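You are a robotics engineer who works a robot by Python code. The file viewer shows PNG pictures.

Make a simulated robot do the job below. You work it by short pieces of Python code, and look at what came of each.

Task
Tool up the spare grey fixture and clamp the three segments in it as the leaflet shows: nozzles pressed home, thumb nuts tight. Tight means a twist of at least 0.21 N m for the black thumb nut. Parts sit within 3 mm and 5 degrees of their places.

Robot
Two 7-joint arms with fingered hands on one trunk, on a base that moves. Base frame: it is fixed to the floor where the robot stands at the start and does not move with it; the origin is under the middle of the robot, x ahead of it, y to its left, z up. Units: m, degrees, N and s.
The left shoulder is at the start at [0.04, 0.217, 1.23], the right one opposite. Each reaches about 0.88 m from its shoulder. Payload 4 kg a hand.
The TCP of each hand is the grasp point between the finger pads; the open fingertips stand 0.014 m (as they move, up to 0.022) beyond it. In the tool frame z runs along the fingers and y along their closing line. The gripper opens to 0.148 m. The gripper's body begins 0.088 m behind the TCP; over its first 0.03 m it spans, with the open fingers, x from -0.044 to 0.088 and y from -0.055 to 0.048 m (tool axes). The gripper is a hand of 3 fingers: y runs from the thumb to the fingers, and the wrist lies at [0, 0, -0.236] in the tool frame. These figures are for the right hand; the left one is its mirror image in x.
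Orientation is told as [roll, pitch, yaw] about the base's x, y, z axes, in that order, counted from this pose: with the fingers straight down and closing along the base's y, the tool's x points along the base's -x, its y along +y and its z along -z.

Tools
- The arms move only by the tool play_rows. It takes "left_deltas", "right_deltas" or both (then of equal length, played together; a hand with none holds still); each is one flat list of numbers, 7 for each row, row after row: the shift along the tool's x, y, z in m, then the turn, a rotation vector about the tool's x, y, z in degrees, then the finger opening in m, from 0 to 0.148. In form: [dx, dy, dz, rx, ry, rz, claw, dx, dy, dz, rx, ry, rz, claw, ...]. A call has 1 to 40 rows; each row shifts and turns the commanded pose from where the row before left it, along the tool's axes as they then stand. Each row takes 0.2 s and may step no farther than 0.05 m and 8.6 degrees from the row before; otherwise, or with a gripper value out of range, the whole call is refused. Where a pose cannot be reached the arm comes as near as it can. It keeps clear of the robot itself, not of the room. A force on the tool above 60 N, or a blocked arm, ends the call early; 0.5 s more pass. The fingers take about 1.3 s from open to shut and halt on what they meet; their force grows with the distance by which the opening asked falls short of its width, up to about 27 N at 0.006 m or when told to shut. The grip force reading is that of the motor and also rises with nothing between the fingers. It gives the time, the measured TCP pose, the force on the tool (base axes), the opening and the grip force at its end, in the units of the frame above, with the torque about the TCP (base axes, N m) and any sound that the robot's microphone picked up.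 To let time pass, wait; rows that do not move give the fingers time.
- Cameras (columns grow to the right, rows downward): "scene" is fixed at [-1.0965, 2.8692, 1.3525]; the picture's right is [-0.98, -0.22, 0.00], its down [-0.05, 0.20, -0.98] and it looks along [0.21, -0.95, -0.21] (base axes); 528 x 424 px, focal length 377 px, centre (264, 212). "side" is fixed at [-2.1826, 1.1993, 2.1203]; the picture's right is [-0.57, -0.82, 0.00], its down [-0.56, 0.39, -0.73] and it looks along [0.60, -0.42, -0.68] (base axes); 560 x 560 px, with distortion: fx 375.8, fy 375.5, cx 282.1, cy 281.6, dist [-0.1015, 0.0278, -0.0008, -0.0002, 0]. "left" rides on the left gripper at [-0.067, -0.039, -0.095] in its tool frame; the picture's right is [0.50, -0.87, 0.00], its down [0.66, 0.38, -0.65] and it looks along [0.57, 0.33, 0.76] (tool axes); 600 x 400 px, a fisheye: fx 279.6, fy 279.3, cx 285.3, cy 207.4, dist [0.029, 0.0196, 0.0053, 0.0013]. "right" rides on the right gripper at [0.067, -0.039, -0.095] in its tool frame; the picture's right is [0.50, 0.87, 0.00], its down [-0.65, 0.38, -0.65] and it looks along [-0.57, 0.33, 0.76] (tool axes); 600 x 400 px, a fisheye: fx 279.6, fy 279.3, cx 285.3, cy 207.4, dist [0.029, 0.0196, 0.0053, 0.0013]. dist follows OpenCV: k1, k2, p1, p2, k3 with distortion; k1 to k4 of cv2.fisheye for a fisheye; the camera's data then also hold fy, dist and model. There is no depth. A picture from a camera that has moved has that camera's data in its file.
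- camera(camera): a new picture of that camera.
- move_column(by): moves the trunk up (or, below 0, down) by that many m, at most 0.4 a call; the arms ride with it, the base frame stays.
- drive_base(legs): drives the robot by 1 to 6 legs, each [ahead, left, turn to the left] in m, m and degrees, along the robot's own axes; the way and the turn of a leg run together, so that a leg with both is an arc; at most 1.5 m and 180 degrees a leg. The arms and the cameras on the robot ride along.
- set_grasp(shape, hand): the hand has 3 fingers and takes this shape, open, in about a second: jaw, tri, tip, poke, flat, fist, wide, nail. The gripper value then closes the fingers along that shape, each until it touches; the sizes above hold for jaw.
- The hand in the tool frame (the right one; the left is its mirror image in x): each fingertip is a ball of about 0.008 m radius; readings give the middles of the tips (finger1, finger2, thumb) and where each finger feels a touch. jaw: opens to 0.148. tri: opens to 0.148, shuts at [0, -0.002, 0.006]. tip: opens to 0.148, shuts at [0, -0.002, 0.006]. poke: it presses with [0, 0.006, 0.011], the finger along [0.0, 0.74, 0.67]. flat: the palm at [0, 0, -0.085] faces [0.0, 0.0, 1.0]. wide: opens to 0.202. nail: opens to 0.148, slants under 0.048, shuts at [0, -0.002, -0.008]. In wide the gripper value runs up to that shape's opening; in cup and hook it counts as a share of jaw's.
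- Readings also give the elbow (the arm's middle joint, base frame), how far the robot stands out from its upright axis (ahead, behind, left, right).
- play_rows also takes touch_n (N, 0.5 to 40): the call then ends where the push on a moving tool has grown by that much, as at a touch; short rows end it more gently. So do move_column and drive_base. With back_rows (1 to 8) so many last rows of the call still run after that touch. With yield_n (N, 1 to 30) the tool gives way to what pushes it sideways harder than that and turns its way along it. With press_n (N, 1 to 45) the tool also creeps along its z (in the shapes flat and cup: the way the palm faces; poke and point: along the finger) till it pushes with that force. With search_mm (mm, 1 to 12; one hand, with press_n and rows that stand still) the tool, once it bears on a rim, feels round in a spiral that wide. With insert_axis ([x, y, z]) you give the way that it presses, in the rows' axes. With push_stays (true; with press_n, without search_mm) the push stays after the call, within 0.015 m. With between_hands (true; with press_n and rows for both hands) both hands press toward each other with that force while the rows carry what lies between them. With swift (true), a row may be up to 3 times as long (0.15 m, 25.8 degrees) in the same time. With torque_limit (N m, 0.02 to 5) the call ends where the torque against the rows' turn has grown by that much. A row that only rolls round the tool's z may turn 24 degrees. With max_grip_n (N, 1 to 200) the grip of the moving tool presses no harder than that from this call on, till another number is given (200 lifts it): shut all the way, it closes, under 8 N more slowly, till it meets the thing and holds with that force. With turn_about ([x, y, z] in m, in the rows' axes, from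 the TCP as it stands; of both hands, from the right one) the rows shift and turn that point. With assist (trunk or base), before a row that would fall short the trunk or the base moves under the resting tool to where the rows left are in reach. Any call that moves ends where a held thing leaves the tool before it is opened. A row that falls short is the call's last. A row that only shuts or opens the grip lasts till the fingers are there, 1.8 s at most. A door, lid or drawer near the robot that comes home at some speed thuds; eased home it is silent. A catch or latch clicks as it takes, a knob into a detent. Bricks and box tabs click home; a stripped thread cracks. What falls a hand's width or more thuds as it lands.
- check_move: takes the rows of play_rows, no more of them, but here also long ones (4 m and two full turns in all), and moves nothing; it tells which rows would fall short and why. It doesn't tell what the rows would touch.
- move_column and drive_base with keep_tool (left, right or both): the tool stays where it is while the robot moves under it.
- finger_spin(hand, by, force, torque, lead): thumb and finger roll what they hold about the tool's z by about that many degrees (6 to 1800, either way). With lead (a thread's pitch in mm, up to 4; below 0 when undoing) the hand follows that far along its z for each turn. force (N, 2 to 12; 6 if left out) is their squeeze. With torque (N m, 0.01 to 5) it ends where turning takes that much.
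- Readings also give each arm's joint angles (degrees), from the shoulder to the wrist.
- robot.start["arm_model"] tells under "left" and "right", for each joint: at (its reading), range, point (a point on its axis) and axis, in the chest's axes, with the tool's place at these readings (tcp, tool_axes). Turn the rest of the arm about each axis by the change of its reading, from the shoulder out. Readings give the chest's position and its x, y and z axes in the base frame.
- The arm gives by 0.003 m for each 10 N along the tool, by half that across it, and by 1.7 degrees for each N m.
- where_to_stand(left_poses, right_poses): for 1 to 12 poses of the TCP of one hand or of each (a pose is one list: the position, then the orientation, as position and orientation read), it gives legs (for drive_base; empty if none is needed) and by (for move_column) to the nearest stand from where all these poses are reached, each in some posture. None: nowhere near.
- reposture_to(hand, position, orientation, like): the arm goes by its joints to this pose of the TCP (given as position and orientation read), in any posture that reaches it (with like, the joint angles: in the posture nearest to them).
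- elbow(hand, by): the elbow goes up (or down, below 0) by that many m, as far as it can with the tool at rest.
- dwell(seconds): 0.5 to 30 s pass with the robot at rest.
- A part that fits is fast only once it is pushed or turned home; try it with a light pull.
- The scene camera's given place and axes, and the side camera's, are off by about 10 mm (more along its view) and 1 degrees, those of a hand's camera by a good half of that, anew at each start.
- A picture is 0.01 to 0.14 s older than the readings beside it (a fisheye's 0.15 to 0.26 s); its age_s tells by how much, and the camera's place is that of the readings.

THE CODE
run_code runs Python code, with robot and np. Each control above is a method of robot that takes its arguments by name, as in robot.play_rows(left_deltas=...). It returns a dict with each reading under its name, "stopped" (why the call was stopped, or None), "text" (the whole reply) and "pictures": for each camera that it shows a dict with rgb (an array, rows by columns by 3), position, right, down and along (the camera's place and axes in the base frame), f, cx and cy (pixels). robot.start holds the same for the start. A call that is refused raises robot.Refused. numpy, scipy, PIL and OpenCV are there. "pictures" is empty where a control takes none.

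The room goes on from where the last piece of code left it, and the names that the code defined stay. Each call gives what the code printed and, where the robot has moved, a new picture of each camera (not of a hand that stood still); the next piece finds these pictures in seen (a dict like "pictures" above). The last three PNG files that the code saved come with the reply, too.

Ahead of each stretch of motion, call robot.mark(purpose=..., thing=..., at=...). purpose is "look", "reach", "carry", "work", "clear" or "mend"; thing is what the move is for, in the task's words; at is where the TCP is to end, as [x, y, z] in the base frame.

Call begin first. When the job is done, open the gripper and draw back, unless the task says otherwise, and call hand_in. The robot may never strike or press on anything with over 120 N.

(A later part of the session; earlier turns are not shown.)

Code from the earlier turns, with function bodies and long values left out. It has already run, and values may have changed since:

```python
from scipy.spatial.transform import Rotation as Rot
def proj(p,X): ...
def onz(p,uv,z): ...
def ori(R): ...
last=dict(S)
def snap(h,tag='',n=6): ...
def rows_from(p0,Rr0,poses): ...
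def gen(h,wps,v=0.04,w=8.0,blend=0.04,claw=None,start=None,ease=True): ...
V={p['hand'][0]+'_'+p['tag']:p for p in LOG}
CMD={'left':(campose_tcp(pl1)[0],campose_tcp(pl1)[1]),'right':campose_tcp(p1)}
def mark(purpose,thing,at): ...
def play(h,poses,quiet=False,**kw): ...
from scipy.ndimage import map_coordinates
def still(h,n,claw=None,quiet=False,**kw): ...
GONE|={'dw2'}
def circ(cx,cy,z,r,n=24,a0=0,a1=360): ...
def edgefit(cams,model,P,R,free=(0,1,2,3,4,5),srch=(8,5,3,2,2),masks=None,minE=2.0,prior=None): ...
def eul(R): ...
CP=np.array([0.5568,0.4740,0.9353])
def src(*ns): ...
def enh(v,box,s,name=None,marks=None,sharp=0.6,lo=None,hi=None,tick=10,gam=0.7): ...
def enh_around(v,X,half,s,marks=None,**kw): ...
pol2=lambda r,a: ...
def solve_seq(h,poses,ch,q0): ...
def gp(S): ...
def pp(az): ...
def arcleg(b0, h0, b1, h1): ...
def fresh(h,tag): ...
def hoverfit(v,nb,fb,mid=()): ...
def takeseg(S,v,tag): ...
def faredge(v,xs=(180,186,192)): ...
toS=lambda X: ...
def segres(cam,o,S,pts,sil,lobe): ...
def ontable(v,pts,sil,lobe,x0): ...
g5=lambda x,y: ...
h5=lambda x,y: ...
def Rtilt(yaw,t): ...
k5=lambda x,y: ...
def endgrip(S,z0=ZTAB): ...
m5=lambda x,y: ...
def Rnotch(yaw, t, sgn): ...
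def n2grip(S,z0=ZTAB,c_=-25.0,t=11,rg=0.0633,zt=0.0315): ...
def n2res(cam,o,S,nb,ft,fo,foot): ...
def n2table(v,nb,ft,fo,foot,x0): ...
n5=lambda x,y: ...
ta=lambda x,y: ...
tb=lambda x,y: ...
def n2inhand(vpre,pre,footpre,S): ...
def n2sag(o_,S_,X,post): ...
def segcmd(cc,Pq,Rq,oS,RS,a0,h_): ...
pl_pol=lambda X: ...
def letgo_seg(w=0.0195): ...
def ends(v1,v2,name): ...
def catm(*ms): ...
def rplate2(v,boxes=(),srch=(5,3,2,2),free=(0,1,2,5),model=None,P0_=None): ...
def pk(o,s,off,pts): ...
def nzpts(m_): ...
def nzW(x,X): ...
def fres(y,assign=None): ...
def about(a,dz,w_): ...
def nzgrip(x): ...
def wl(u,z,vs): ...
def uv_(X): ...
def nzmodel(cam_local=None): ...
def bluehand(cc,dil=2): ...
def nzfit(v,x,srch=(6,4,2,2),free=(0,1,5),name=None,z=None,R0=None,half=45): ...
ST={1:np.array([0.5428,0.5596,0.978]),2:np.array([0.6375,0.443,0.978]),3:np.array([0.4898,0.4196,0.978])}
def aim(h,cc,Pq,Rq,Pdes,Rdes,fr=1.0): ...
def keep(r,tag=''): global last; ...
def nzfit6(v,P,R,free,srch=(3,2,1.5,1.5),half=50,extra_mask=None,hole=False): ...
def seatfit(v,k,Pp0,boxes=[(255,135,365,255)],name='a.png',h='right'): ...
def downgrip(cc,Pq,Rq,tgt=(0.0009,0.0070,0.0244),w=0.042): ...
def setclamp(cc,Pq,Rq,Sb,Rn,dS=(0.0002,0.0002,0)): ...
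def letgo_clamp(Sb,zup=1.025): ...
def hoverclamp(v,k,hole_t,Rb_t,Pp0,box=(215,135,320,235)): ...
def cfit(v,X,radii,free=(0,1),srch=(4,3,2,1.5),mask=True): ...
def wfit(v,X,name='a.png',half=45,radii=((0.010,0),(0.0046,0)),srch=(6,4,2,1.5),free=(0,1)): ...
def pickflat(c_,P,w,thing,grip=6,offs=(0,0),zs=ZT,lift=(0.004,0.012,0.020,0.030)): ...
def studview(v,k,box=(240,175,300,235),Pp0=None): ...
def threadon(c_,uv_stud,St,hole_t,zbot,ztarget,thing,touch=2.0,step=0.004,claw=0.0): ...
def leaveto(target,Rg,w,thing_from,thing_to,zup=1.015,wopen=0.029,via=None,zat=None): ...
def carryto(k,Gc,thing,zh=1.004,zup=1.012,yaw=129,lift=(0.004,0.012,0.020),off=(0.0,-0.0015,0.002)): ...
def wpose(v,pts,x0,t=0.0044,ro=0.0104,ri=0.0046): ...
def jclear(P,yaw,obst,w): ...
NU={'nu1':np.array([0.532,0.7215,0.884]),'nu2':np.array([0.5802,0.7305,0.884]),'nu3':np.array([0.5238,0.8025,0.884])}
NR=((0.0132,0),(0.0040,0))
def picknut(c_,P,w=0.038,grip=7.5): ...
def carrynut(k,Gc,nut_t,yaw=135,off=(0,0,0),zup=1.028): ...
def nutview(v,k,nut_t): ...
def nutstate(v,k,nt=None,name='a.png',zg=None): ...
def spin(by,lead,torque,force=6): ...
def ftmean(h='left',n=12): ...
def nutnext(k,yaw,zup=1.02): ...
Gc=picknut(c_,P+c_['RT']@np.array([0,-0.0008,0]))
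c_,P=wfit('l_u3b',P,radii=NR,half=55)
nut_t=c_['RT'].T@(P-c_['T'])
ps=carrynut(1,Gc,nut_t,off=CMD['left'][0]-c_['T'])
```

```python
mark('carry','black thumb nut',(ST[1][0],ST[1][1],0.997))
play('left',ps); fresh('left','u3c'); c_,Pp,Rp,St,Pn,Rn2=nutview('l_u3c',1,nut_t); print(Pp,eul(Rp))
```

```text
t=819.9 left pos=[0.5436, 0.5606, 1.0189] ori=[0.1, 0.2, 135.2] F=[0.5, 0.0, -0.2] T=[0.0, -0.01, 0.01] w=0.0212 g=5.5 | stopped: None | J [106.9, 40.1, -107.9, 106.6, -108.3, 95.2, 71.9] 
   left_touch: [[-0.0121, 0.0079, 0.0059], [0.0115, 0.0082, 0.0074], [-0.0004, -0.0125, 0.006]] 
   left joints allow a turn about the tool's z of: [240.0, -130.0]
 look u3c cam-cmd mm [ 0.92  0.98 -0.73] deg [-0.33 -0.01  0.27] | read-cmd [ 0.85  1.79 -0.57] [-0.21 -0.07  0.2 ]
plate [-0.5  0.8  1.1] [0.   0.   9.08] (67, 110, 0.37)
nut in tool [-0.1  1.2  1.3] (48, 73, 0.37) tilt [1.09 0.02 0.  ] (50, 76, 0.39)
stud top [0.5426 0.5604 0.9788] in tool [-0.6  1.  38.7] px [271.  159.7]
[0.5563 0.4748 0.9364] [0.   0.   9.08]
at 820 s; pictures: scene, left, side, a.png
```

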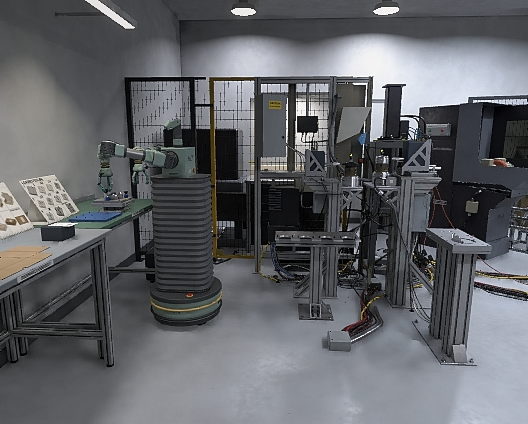

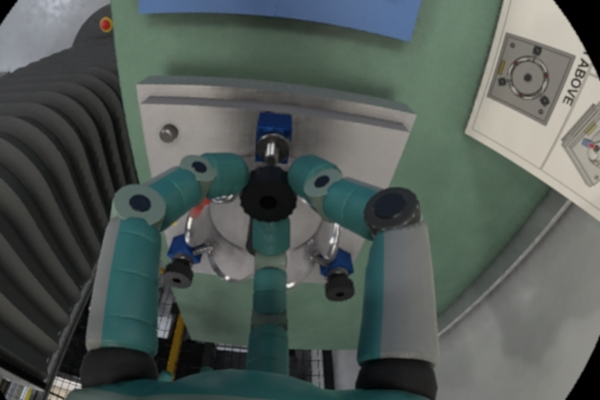

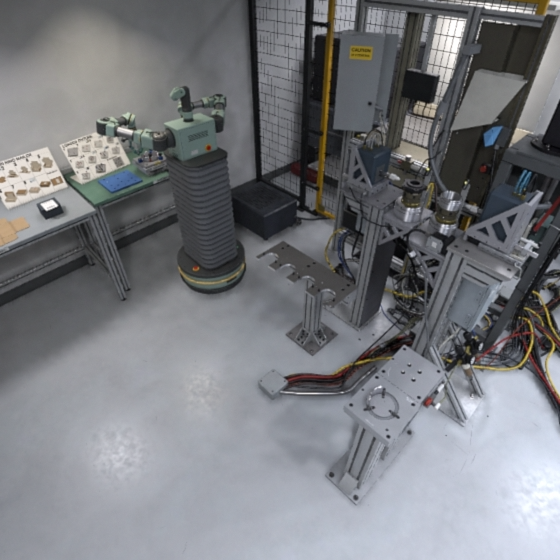

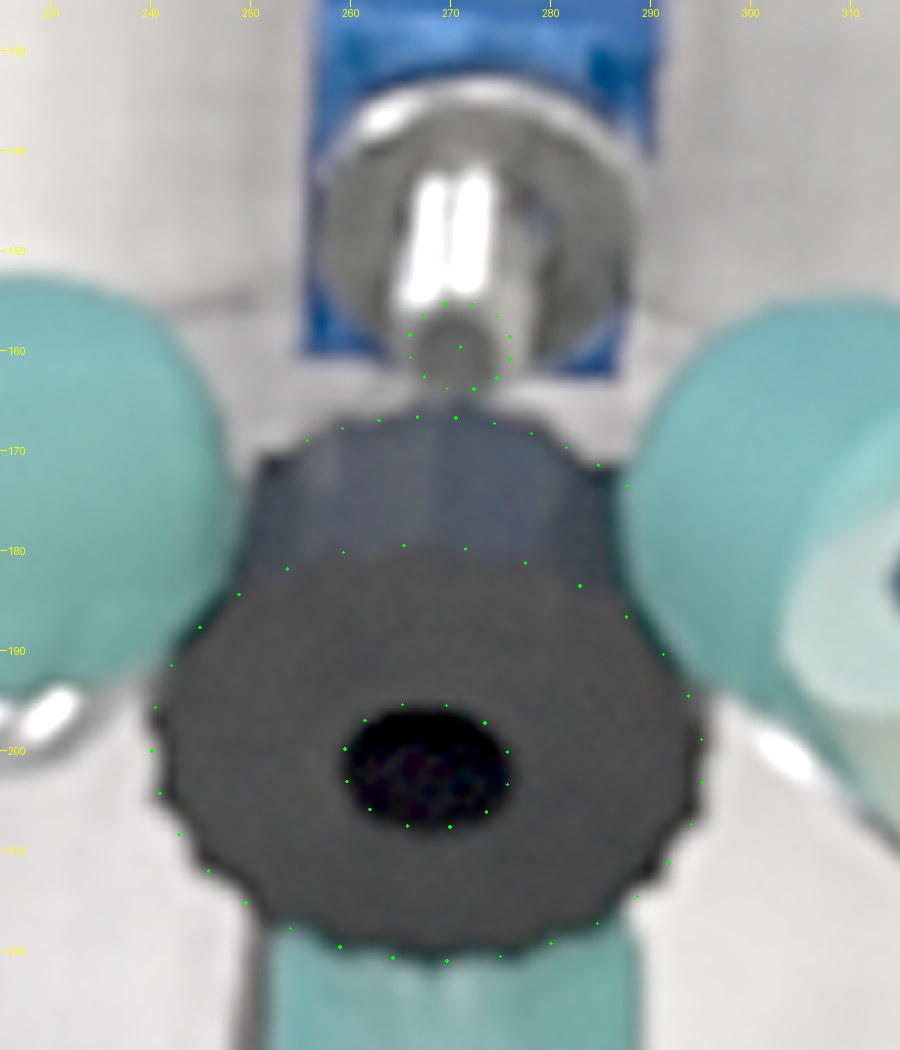

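```python
nt=c_['RT'].T@(Pn-c_['T'])
r,dd=threadon(c_,(270.3,160.0),St+[0,0,0.0003],nt[:2],nt[2]+0.0188,St[2]-0.012,'black thumb nut',touch=3.0,step=0.003)
fresh('left','u3d'); c_,Pp,Sb,X=nutstate('l_u3d',1,nt)
```

```text
stud-hole mm [ -0.5   0.4 -18.3]
t=822.9 left pos=[0.5432, 0.5595, 0.9956] ori=[0.1, 0.3, 135.2] F=[0.5, -0.3, -1.8] T=[-0.01, -0.06, -0.02] w=0.0213 g=4.9 | stopped: stopped in row 5 (left hand): the force on the tool changed by as much as was asked; the commanded pose now lies on the row's line, as far along as the tool got | J [104.4, 40.3, -108.3, 107.0, -109.9, 93.2, 73.4] 
   left_touch: [[-0.0126, 0.0079, 0.0054], [0.0124, 0.0084, 0.0065], [-0.0002, -0.0136, 0.0051]] 
   left joints allow a turn about the tool's z of: [240.0, -130.0] 
   stopped in row 5 (left hand): the force on the tool changed by as much as was asked; the commanded pose now lies on the row's line, as far along as the tool got
sunk 0.0066 of 0.0163
 look u3d cam-cmd mm [ 0.77  0.44 -0.4 ] deg [-0.36 -0.07  0.23] | read-cmd [ 0.56 -0.69 -1.29] [-0.21 -0.07  0.2 ]
plate [-0.3  0.1  0.6] [0.   0.   8.96] (68, 119, 0.47)
nut top (on axis) above plate 59.5 mm, lateral miss 0.5 mm | assumed-z offset [-0.5 -0.2 59.3] in tool [0.  1.  1.1] (49, 57, 0.22)
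at 823 s; pictures: scene, left, side, a.png
```

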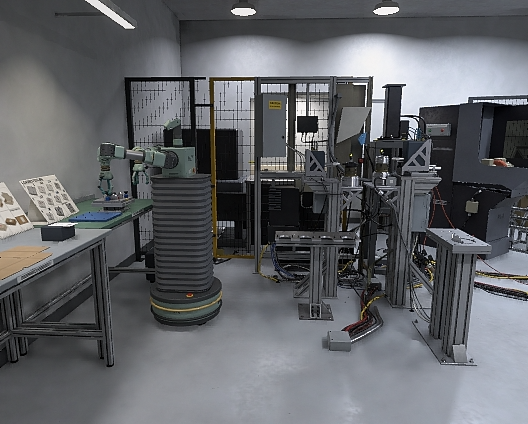

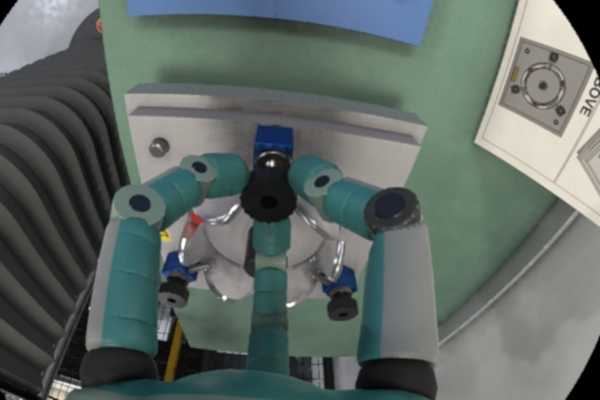

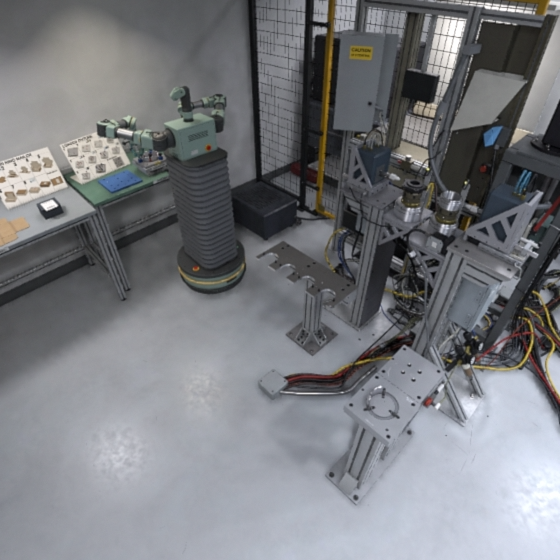

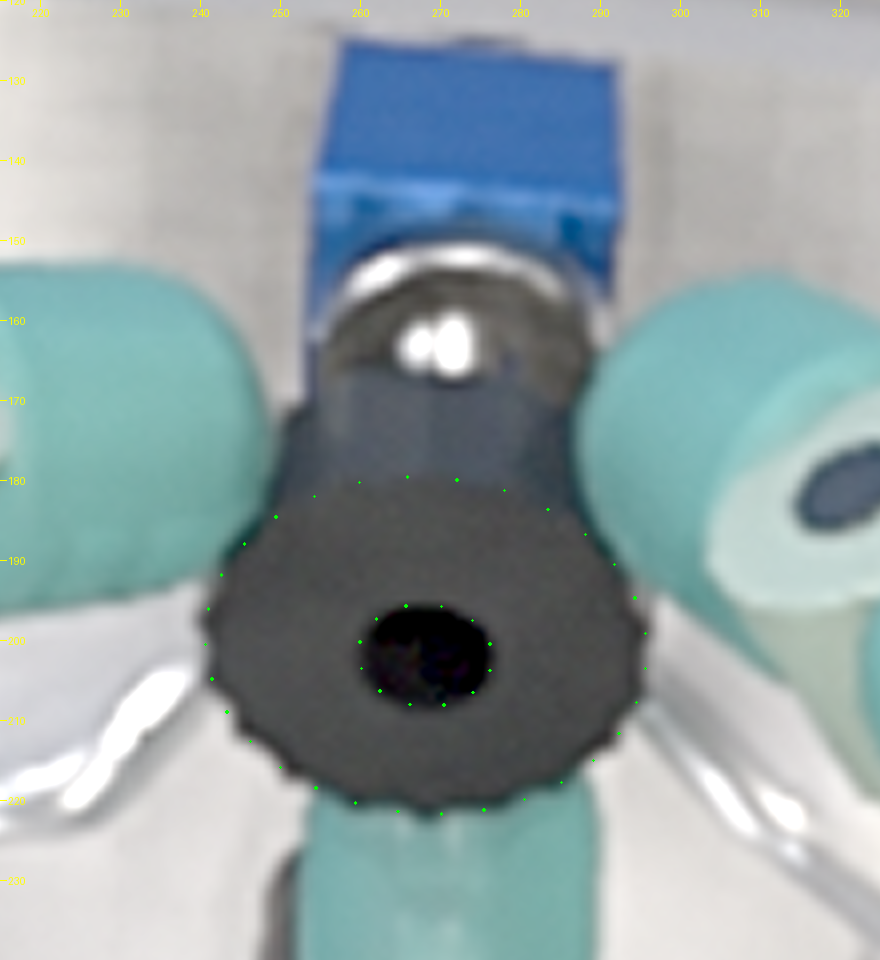

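```python
T,R=CMD['left']; z1=last['left_position'][2]
T2=T+[0.0002,0.0001,-0.009]
mark('carry','black thumb nut',T2)
r=play('left',[(T+(T2-T)*k/4,R,0.0) for k in range(1,5)],touch_n=3.0)
dd=z1-r['left_position'][2]; print('sunk',dd)
CMD['left']=(T-[0,0,dd] if r['stopped'] else T2,R)
fresh('left','u3e'); print(last['left_mean force']); c_,Pp,Sb,X=nutstate('l_u3e',1,nt)
```

```text
t=825.0 left pos=[0.5441, 0.5593, 0.9907] ori=[0.2, 0.2, 135.2] F=[-0.1, -2.3, -0.3] T=[-0.02, 0.0, 0.03] w=0.0220 g=6.9 | stopped: stopped in row 4 (left hand): the force on the tool changed by as much as was asked; the commanded pose now lies on the row's line, as far along as the tool got | J [103.6, 40.3, -108.4, 106.9, -110.3, 92.7, 73.6] 
   left_touch: [[-0.0119, 0.0087, 0.0062], [0.0129, 0.0083, 0.0059], [0.0, -0.0123, 0.0062]] 
   left joints allow a turn about the tool's z of: [250.0, -130.0] 
   stopped in row 4 (left hand): the force on the tool changed by as much as was asked; the commanded pose now lies on the row's line, as far along as the tool got
sunk 0.0050000000000000044
 look u3e cam-cmd mm [ 0.24  0.06 -1.28] deg [-0.35 -0.14  0.26] | read-cmd [ 1.16 -1.09 -1.49] [-0.28 -0.14  0.2 ]
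[1.15, -2.42, -0.68]
plate [-0.5 -0.   1.6] [0.   0.   8.99] (63, 110, 0.35)
nut top (on axis) above plate 54.1 mm, lateral miss 0.5 mm | assumed-z offset [-0.4 -1.  53. ] in tool [-0.3  1.1  0.2] (45, 55, 0.25)
at 825 s; pictures: scene, left, side, a.png
```

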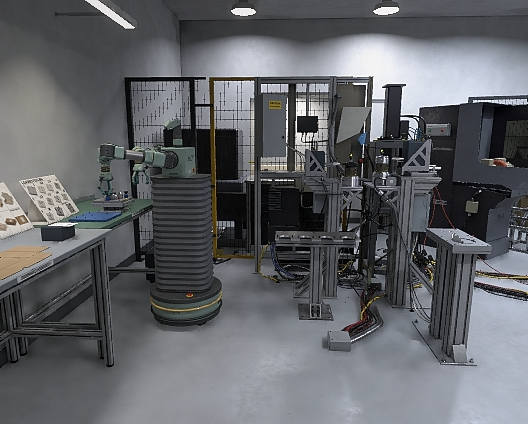

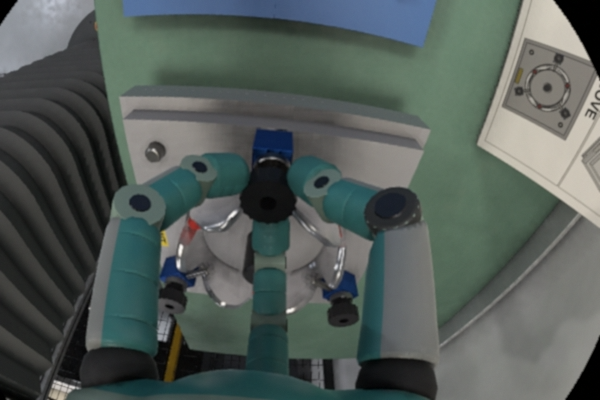

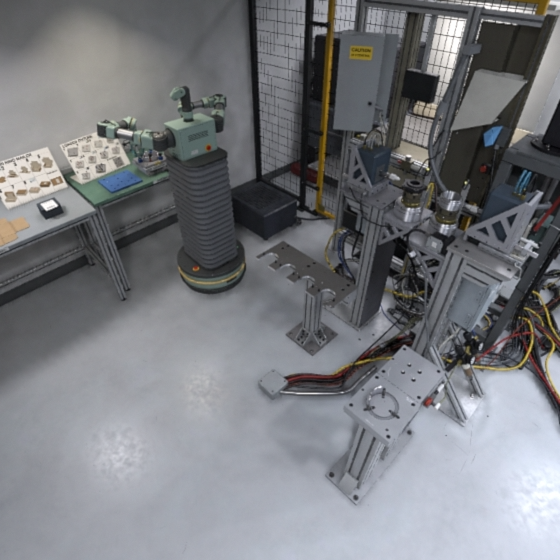

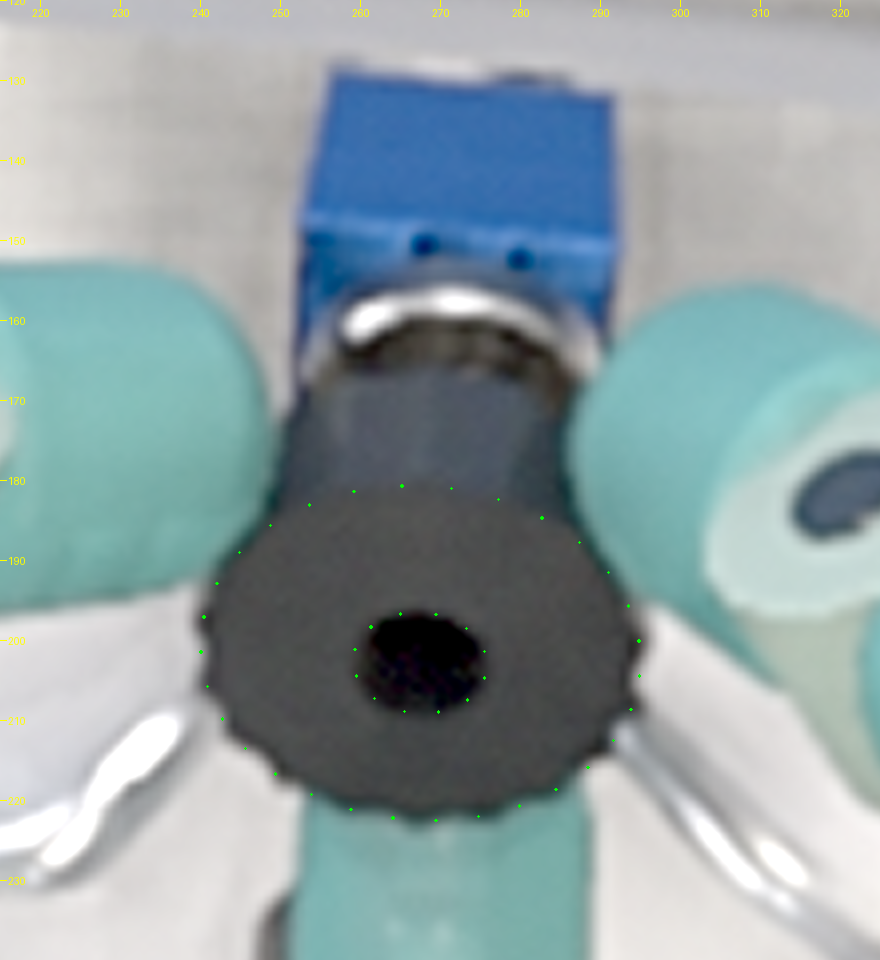

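```python
mark('work','black thumb nut',(ST[1][0],ST[1][1],0.9835))
r=spin(1800,1.3,0.27)
fresh('left','u3f'); c_,Pp,Sb,X=nutstate('l_u3f',1,zg=0.0495)
```

```text
time_s: 886.7
left_position: [0.5421, 0.5584, 0.9854]
left_orientation: [0.4, -0.3, -95.2]
left_wrist_force: [0.1, -0.6, 0.1]
left_mean force: [-0.13, 0.1, -0.57]
left_ft_torque: [0.02, -0.01, -0.03]
left_gripper_width: 0.0311
left_gripper_force: 0.1
left_fingertips: [[-0.0211, 0.0119, 0.0061], [0.0215, 0.0122, 0.0057], [-0.0003, -0.0252, 0.0072]]
left_joint angles: [108.0, 38.8, -115.8, 107.5, -105.6, 85.3, -153.7]
fingers rolled: 1130.0
strokes: 7
 look u3f cam-cmd mm [ 2.32  1.28 -0.68] deg [0.02 0.02 0.15] | read-cmd [0. 0. 0.] [0. 0. 0.]
plate [ 0.2  0.4 -0. ] [0.   0.   8.98] (74, 124, 0.46)
nut top (on axis) above plate 48.9 mm, lateral miss 0.3 mm | assumed-z offset [-0.1 -0.6 49.5] in tool [0.9 0.3 0.9] (52, 72, 0.34)
at 887 s; pictures: scene, left, side, a.png
```

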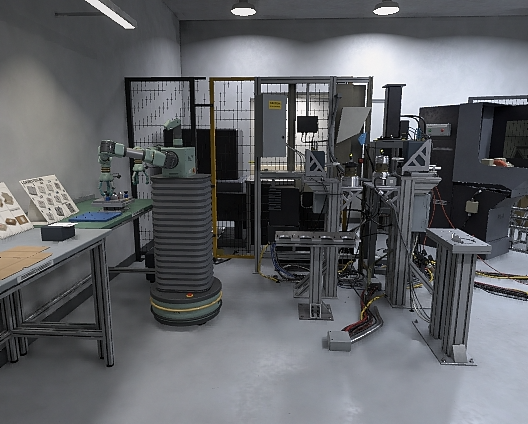

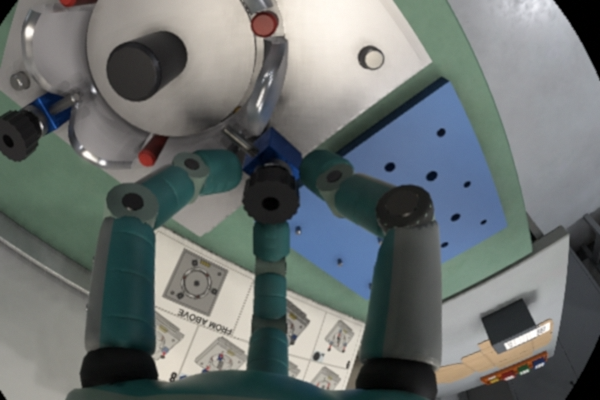

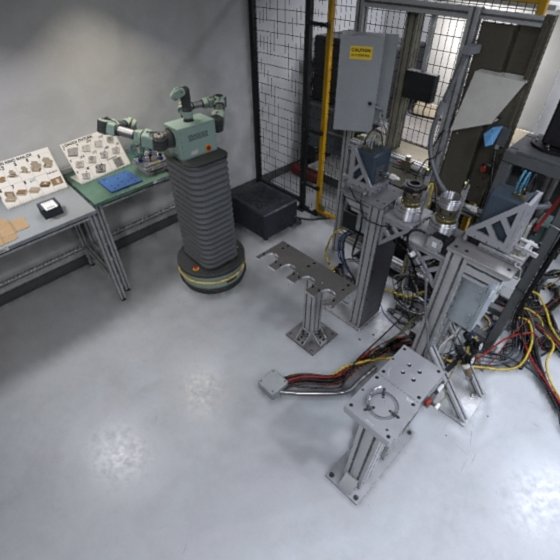

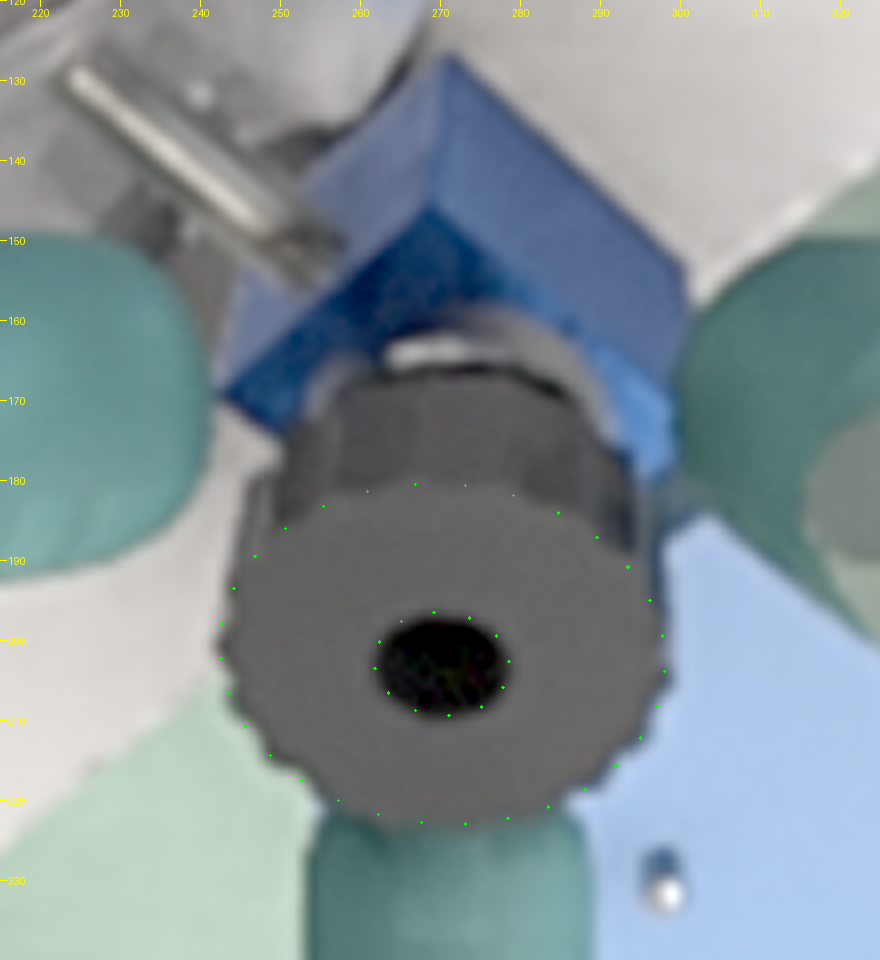

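```python
mark('work','black thumb nut',(ST[1][0],ST[1][1],0.9835))
r=spin(900,0.8,0.27)
fresh('left','u3g'); c_,Pp,Sb,X=nutstate('l_u3g',1,zg=0.0473)
seatfit('l_u3g',1,Pp,boxes=[(236,130,300,228)],name='b.png')
```

```text
time_s: 941.6
left_position: [0.5417, 0.559, 0.983]
left_orientation: [-0.6, -0.1, 7.3]
left_wrist_force: [0.1, -0.6, 0.2]
left_mean force: [-0.59, 0.28, 0.4]
left_ft_torque: [0.01, -0.01, 0.0]
left_gripper_width: 0.0347
left_gripper_force: 0.0
left_fingertips: [[-0.0214, 0.013, 0.0065], [0.0218, 0.0118, 0.0058], [-0.0002, -0.0251, 0.0061]]
left_joint angles: [100.0, 41.0, -104.6, 107.6, -113.9, 95.0, -54.3]
fingers rolled: 438.0
strokes: 6
stopped: the twist at the wrist rose to the torque asked for
 look u3g cam-cmd mm [ 0.86 -0.78 -0.4 ] deg [-0.08 -0.03 -0.05] | read-cmd [0. 0. 0.] [0. 0. 0.]
plate [-0.  -0.1  1.1] [0.   0.   8.93] (86, 133, 0.35)
nut top (on axis) above plate 48.5 mm, lateral miss 0.8 mm | assumed-z offset [-1.3 -0.3 47.3] in tool [-0.8  0.1 -2.1] (45, 73, 0.42)
plate [-0.  -0.1  1.2] [0.   0.   8.92] (86, 131, 0.33)
 on plate [ 1.1 -0.9  0. ] [0.  0.  0.4] (145, 201, 0.28)
 free [2.2 0.  2. ] [ 0.   -1.31  1.  ] (154, 196, 0.19) in tool [-0.4  0.2 46.3]
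at 942 s; pictures: scene, left, side, a.png, b.png
```

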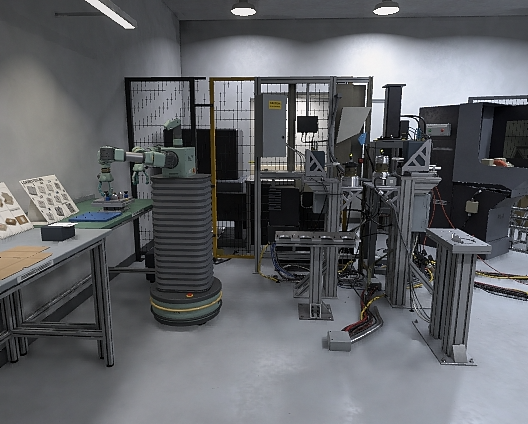

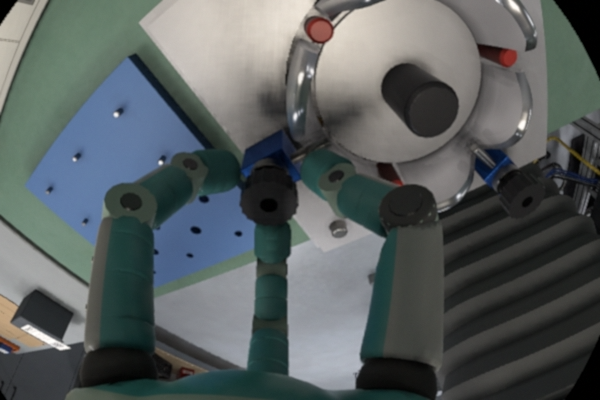

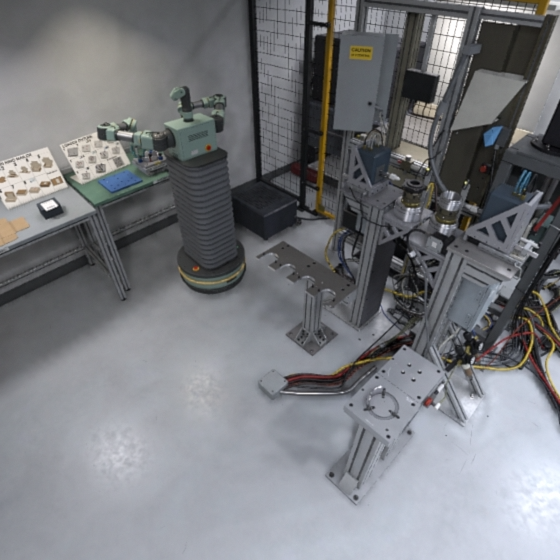

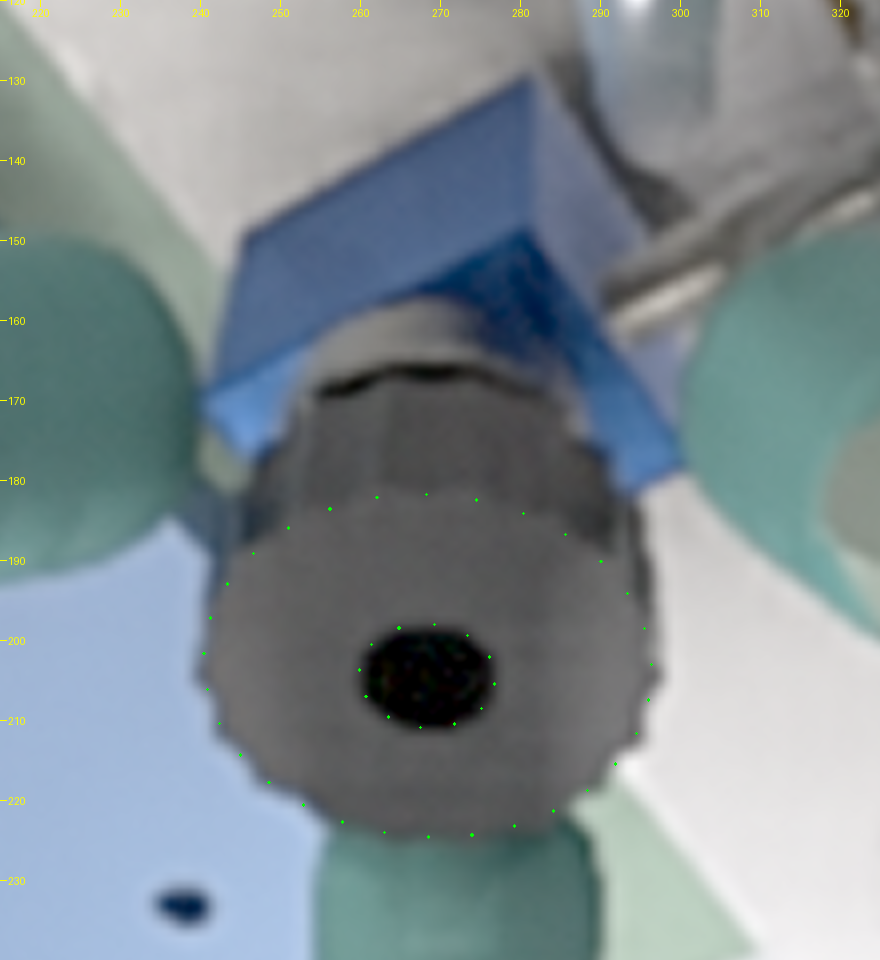

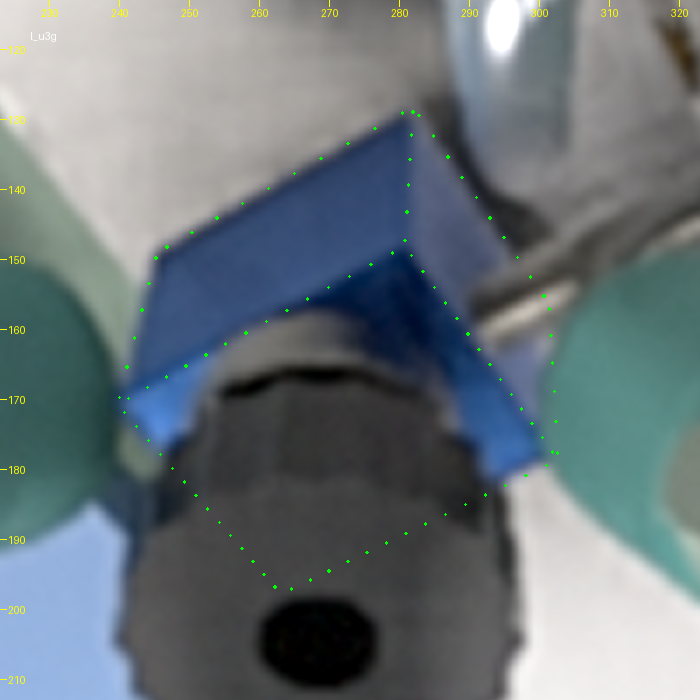

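```python
ks=[k for k in V if k.startswith(('l_u1','l_u2','l_u3','r_u'))]
for k in ks:
    p=V[k]; print(k, np.round(p['tcp'],4), np.round(ori(p['R']),1))
import inspect
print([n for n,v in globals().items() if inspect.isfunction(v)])
```

```text
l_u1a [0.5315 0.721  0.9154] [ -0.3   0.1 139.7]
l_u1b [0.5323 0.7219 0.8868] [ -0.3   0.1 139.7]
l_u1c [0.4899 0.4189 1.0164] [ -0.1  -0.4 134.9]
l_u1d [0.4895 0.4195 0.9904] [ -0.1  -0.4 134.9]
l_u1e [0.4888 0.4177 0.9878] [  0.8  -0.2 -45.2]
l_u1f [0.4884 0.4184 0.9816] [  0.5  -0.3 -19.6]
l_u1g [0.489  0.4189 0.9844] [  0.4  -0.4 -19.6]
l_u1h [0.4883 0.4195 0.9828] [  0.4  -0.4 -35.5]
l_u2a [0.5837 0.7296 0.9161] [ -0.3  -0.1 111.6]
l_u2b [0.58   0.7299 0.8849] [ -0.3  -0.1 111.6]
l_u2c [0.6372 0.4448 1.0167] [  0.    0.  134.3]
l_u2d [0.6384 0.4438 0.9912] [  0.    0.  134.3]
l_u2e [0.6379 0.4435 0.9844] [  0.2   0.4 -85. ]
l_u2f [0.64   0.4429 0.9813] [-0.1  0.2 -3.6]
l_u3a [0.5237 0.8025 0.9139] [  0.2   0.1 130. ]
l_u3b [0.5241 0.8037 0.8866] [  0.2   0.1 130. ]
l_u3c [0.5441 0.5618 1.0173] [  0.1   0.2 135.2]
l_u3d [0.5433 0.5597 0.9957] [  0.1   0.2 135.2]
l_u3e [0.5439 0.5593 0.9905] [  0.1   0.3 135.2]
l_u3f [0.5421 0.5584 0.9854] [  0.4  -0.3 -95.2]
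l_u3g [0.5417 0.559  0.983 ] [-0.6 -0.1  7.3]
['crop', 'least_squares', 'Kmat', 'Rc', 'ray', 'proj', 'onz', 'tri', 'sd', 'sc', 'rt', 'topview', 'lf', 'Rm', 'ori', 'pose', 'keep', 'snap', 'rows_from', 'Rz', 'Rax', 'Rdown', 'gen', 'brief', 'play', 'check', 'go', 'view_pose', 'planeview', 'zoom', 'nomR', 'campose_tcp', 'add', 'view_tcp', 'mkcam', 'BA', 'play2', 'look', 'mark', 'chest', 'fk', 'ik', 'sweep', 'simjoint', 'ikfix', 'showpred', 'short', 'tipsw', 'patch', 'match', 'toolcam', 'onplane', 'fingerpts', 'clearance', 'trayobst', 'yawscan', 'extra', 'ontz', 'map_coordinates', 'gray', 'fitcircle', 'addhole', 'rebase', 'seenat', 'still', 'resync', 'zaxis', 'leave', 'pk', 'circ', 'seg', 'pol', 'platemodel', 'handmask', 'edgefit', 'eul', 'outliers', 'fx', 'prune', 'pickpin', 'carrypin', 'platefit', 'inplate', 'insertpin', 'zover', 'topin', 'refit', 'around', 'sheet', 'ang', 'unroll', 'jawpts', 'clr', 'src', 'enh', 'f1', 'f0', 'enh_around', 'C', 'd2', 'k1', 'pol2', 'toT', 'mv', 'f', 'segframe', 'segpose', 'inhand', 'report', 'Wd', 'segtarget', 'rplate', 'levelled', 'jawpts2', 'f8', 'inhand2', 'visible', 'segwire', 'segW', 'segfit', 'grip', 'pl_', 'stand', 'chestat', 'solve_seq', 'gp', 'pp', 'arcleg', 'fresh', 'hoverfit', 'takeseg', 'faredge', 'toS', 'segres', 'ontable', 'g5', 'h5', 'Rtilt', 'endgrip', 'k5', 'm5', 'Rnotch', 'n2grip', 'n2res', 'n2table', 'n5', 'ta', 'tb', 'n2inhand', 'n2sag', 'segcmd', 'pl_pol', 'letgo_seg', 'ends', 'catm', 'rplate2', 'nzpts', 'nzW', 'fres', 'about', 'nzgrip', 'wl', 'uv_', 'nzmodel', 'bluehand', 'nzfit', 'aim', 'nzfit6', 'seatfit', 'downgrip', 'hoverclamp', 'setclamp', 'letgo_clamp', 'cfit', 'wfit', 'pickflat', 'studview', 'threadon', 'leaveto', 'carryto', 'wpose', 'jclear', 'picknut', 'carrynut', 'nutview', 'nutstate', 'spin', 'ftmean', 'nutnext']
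at 942 s; pictures: none, as the robot has not moved
```

```python
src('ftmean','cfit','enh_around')
from PIL import Image
def knurl(v,k):
    c_,Pp,Rp=rplate2(v,boxes=[(236,160,300,228)],P0_=CP,srch=(6,4,3,2,2))
    a={1:90,2:330,3:210}[k]; Sb=Pp+Rp@np.r_[pol2(0.0867,a),0]
    M=catm(circ(0,0,0,0.0132,60),circ(0,0,0,0.004,24))
    Pn,Rn_,q=edgefit([c_],M,Sb+[0,0,0.048],np.eye(3),free=(0,1),srch=(8,5,3,2),masks=[bluehand(c_)])
    th=np.radians(np.arange(0,360,0.5)); rr=np.linspace(0.011,0.0155,60)
    X=Pn+np.stack([rr[:,None]*np.cos(th),rr[:,None]*np.sin(th),0*rr[:,None]*th],-1)
    uv=proj(c_,X.reshape(-1,3)).reshape(len(rr),len(th),2)
    rgb=np.asarray(V[v]['rgb'],float)
    im=np.stack([map_coordinates(rgb[...,i],[uv[...,1],uv[...,0]],order=3) for i in range(3)],-1)
    return np.clip(im,0,255)
ims=[knurl(v,3) for v in('l_u1f','l_u1g','l_u1h')]
im=np.vstack([np.vstack([i,np.zeros((4,720,3))]) for i in ims]); im=(255*(im/255)**0.6).astype(np.uint8)
Image.fromarray(im).resize((1440,im.shape[0]*3),Image.BICUBIC).save('a.png')
```

```text
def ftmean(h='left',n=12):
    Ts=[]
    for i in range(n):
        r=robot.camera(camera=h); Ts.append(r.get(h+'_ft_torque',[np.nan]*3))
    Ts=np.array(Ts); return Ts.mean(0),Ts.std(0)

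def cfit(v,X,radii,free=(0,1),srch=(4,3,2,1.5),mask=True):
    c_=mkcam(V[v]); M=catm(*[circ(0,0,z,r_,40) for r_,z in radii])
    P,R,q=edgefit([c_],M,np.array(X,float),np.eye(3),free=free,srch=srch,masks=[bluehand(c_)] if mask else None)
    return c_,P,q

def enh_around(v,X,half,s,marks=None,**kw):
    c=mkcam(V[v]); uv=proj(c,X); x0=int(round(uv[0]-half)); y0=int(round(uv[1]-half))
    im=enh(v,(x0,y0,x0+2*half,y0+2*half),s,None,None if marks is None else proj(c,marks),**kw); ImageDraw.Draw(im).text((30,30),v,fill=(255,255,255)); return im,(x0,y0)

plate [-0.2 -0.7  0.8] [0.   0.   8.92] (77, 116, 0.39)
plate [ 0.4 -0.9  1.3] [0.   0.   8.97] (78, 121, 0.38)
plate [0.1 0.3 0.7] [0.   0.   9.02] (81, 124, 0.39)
at 942 s; pictures: a.png
```

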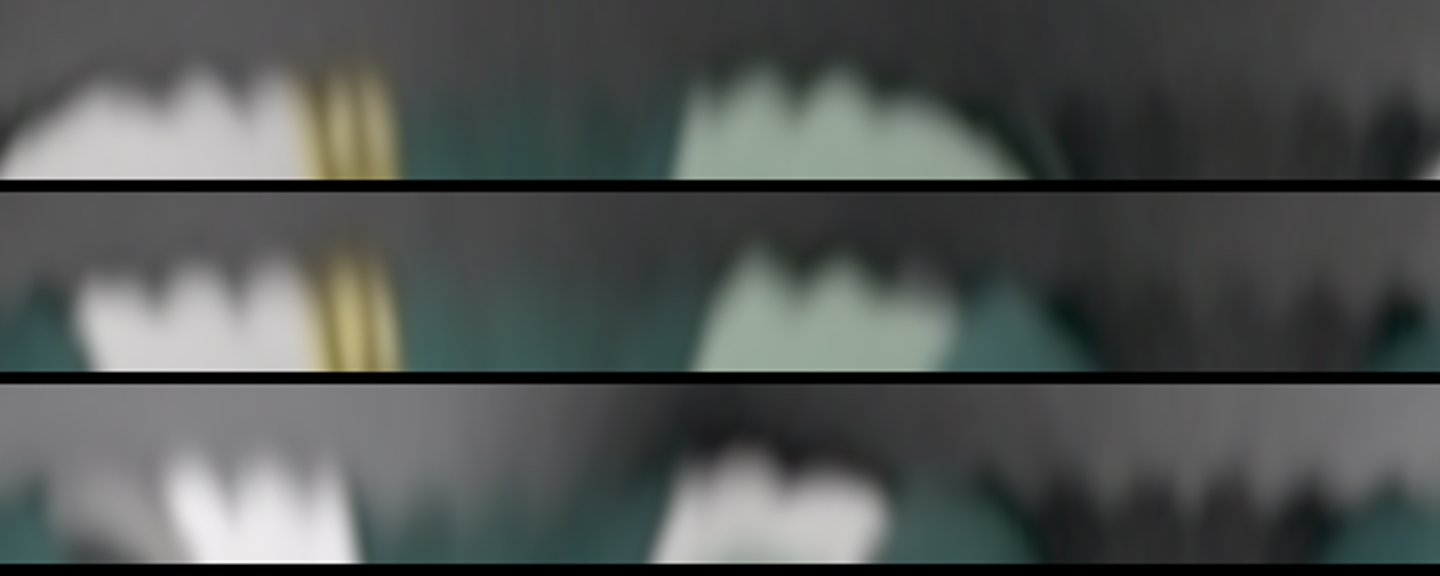

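```python
T0m,_=ftmean(n=20); print('zero',T0m)
T,R=CMD['left']; T1=T+R@np.array([-0.0008,-0.0008,-0.0018])
mark('work','black thumb nut',T1)
play('left',[(T1,R,0.030)],quiet=True)
r=still('left',2,claw=0.0,max_grip_n=200)
Tg,_=ftmean(n=20); print('gripped',Tg-T0m)
ps=[(T1,R@Rot.from_rotvec([0,0,a],degrees=True).as_matrix(),0.0) for a in (2.5,5,7,9,10.5)]
r=play('left',ps,torque_limit=0.27)
Tq,sd_=ftmean(n=25); print('twist',Tq-T0m,sd_)
V['l_u3h']=snap('left','u3h',6); V['l_u3h']['cmd']=CMD['left']
ims=[knurl(v,1) for v in('l_u3g','l_u3h')]
im=np.vstack([np.vstack([i,np.zeros((4,720,3))]) for i in ims]); im=(255*(im/255)**0.6).astype(np.uint8)
Image.fromarray(im).resize((1440,im.shape[0]*3),Image.BICUBIC).save('a.png')
```

```text
zero [nan nan nan]
t=944.0 left pos=[0.544, 0.5574, 0.9846] ori=[-0.6, -0.1, 7.3] F=[1.3, -3.6, 0.1] T=[0.02, 0.0, 0.02] w=0.0245 g=26.2 | stopped: None | J [100.2, 40.9, -104.5, 107.4, -113.8, 95.2, -54.3] 
   left_mean force: [0.42, -1.3, 0.21] 
   left_touch: [[-0.0131, 0.0074, 0.0052], [0.0135, 0.008, 0.0045], [-0.0005, -0.0118, 0.0058]] 
   left joints allow a turn about the tool's z of: [120.0, -260.0]
gripped [nan nan nan]
t=945.4 left pos=[0.5445, 0.5575, 0.9845] ori=[-0.5, -0.4, -2.5] F=[2.9, -2.6, -1.3] T=[-0.03, 0.01, 0.26] w=0.0256 g=26.3 | stopped: None | J [100.9, 40.7, -105.6, 107.5, -113.2, 94.3, -63.6] 
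   left_touch: [[-0.0115, 0.0081, 0.0037], [0.0147, 0.0067, 0.0041], [0.001, -0.0119, 0.0053]] 
   left joints allow a turn about the tool's z of: [110.0, -270.0]
twist [nan nan nan] [nan nan nan]
plate [-0.  -0.1  1.1] [0.   0.   8.93] (86, 133, 0.35)
plate [-0.8  0.3  1.5] [0.   0.   8.43] (84, 140, 0.49)
at 945 s; pictures: scene, left, side, a.png
```

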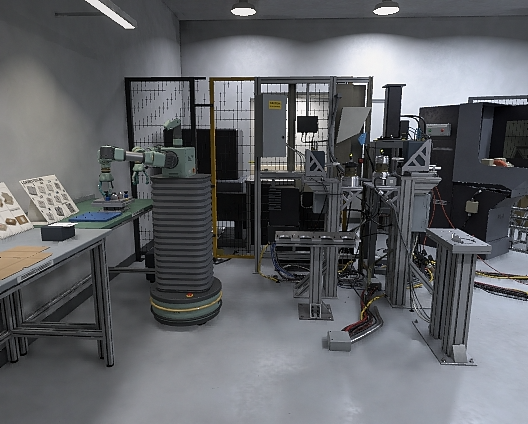

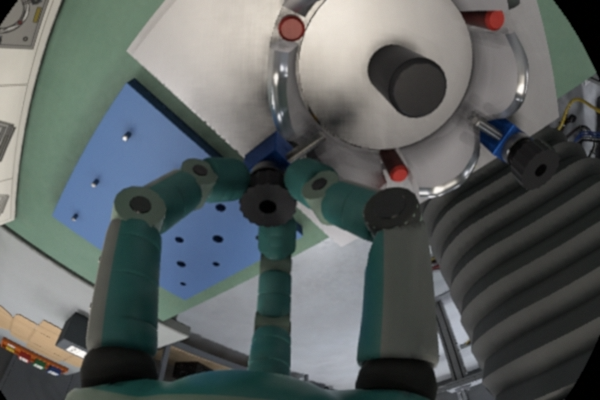

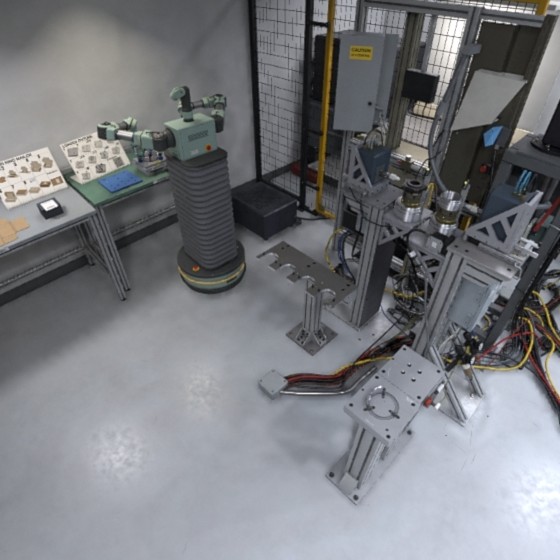

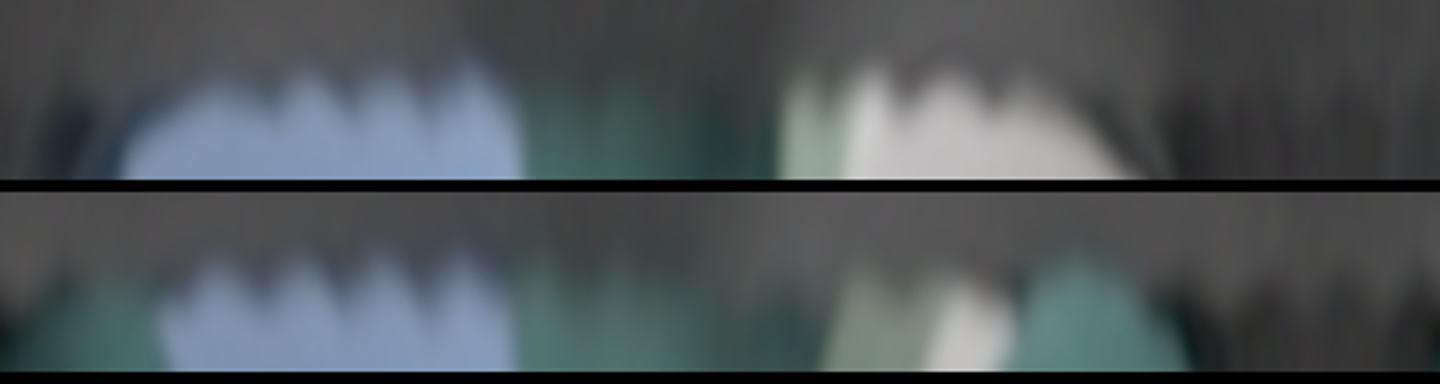

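```python
T,R=CMD['left']; Te=np.array([0.555,0.575,1.13])
mark('clear','black thumb nut',Te)
ps=[(T,R,0.038),(T+[0,0,0.004],R,0.038),(T+[0,0,0.018],R,0.038)]
up=gen('left',[(T+[0,0,0.05],R),(Te,R)],v=0.03,blend=0.02,start=ps[-1][:2])
ps+=[(a,b,0.038+(0.10-0.038)*(i+1)/len(up)) for i,(a,b,_) in enumerate(up)]
ck=robot.check_move(left_deltas=rows_from(*CMD['left'],ps)); print(ck['text']); assert 'every row is in reach' in ck['text']
play('left',ps)
fresh('left','fin'); V['r_fin']=snap('right','fin',6)
c_,Pp,Rp=rplate2('l_fin',boxes=[],P0_=CP,srch=(6,4,3,2,2))
im,o=enh_around('l_fin',CP+[0,0,0.02],130,4,gam=0.8); im.save('a.png')
im,o=enh_around('r_fin',CP+[0,0,0.02],100,5,gam=0.8); im.save('b.png')
```

```text
every row is in reach
left fingertips at the last pose, as now bent (base frame): [[0.57, 0.585, 1.126], [0.536, 0.583, 1.126], [0.553, 0.559, 1.125]]
t=948.4 left pos=[0.5541, 0.5754, 1.1304] ori=[-0.6, -0.4, -2.8] F=[0.2, 0.4, 0.5] T=[-0.02, 0.02, 0.01] w=0.0988 g=0.0 | stopped: None | J [117.6, 39.6, -104.5, 98.3, -104.1, 109.4, -80.2] 
   left joints allow a turn about the tool's z of: [90.0, -280.0]
 look fin cam-cmd mm [0.62 0.29 0.96] deg [ 0.13 -0.1   0.3 ] | read-cmd [-0.7  0.4  0.4] [-0.04 -0.19  0.4 ]
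plate [0.6 0.2 2.6] [0.   0.   9.21] (76, 142, 0.54)
at 949 s; pictures: scene, left, side, a.png, b.png
```

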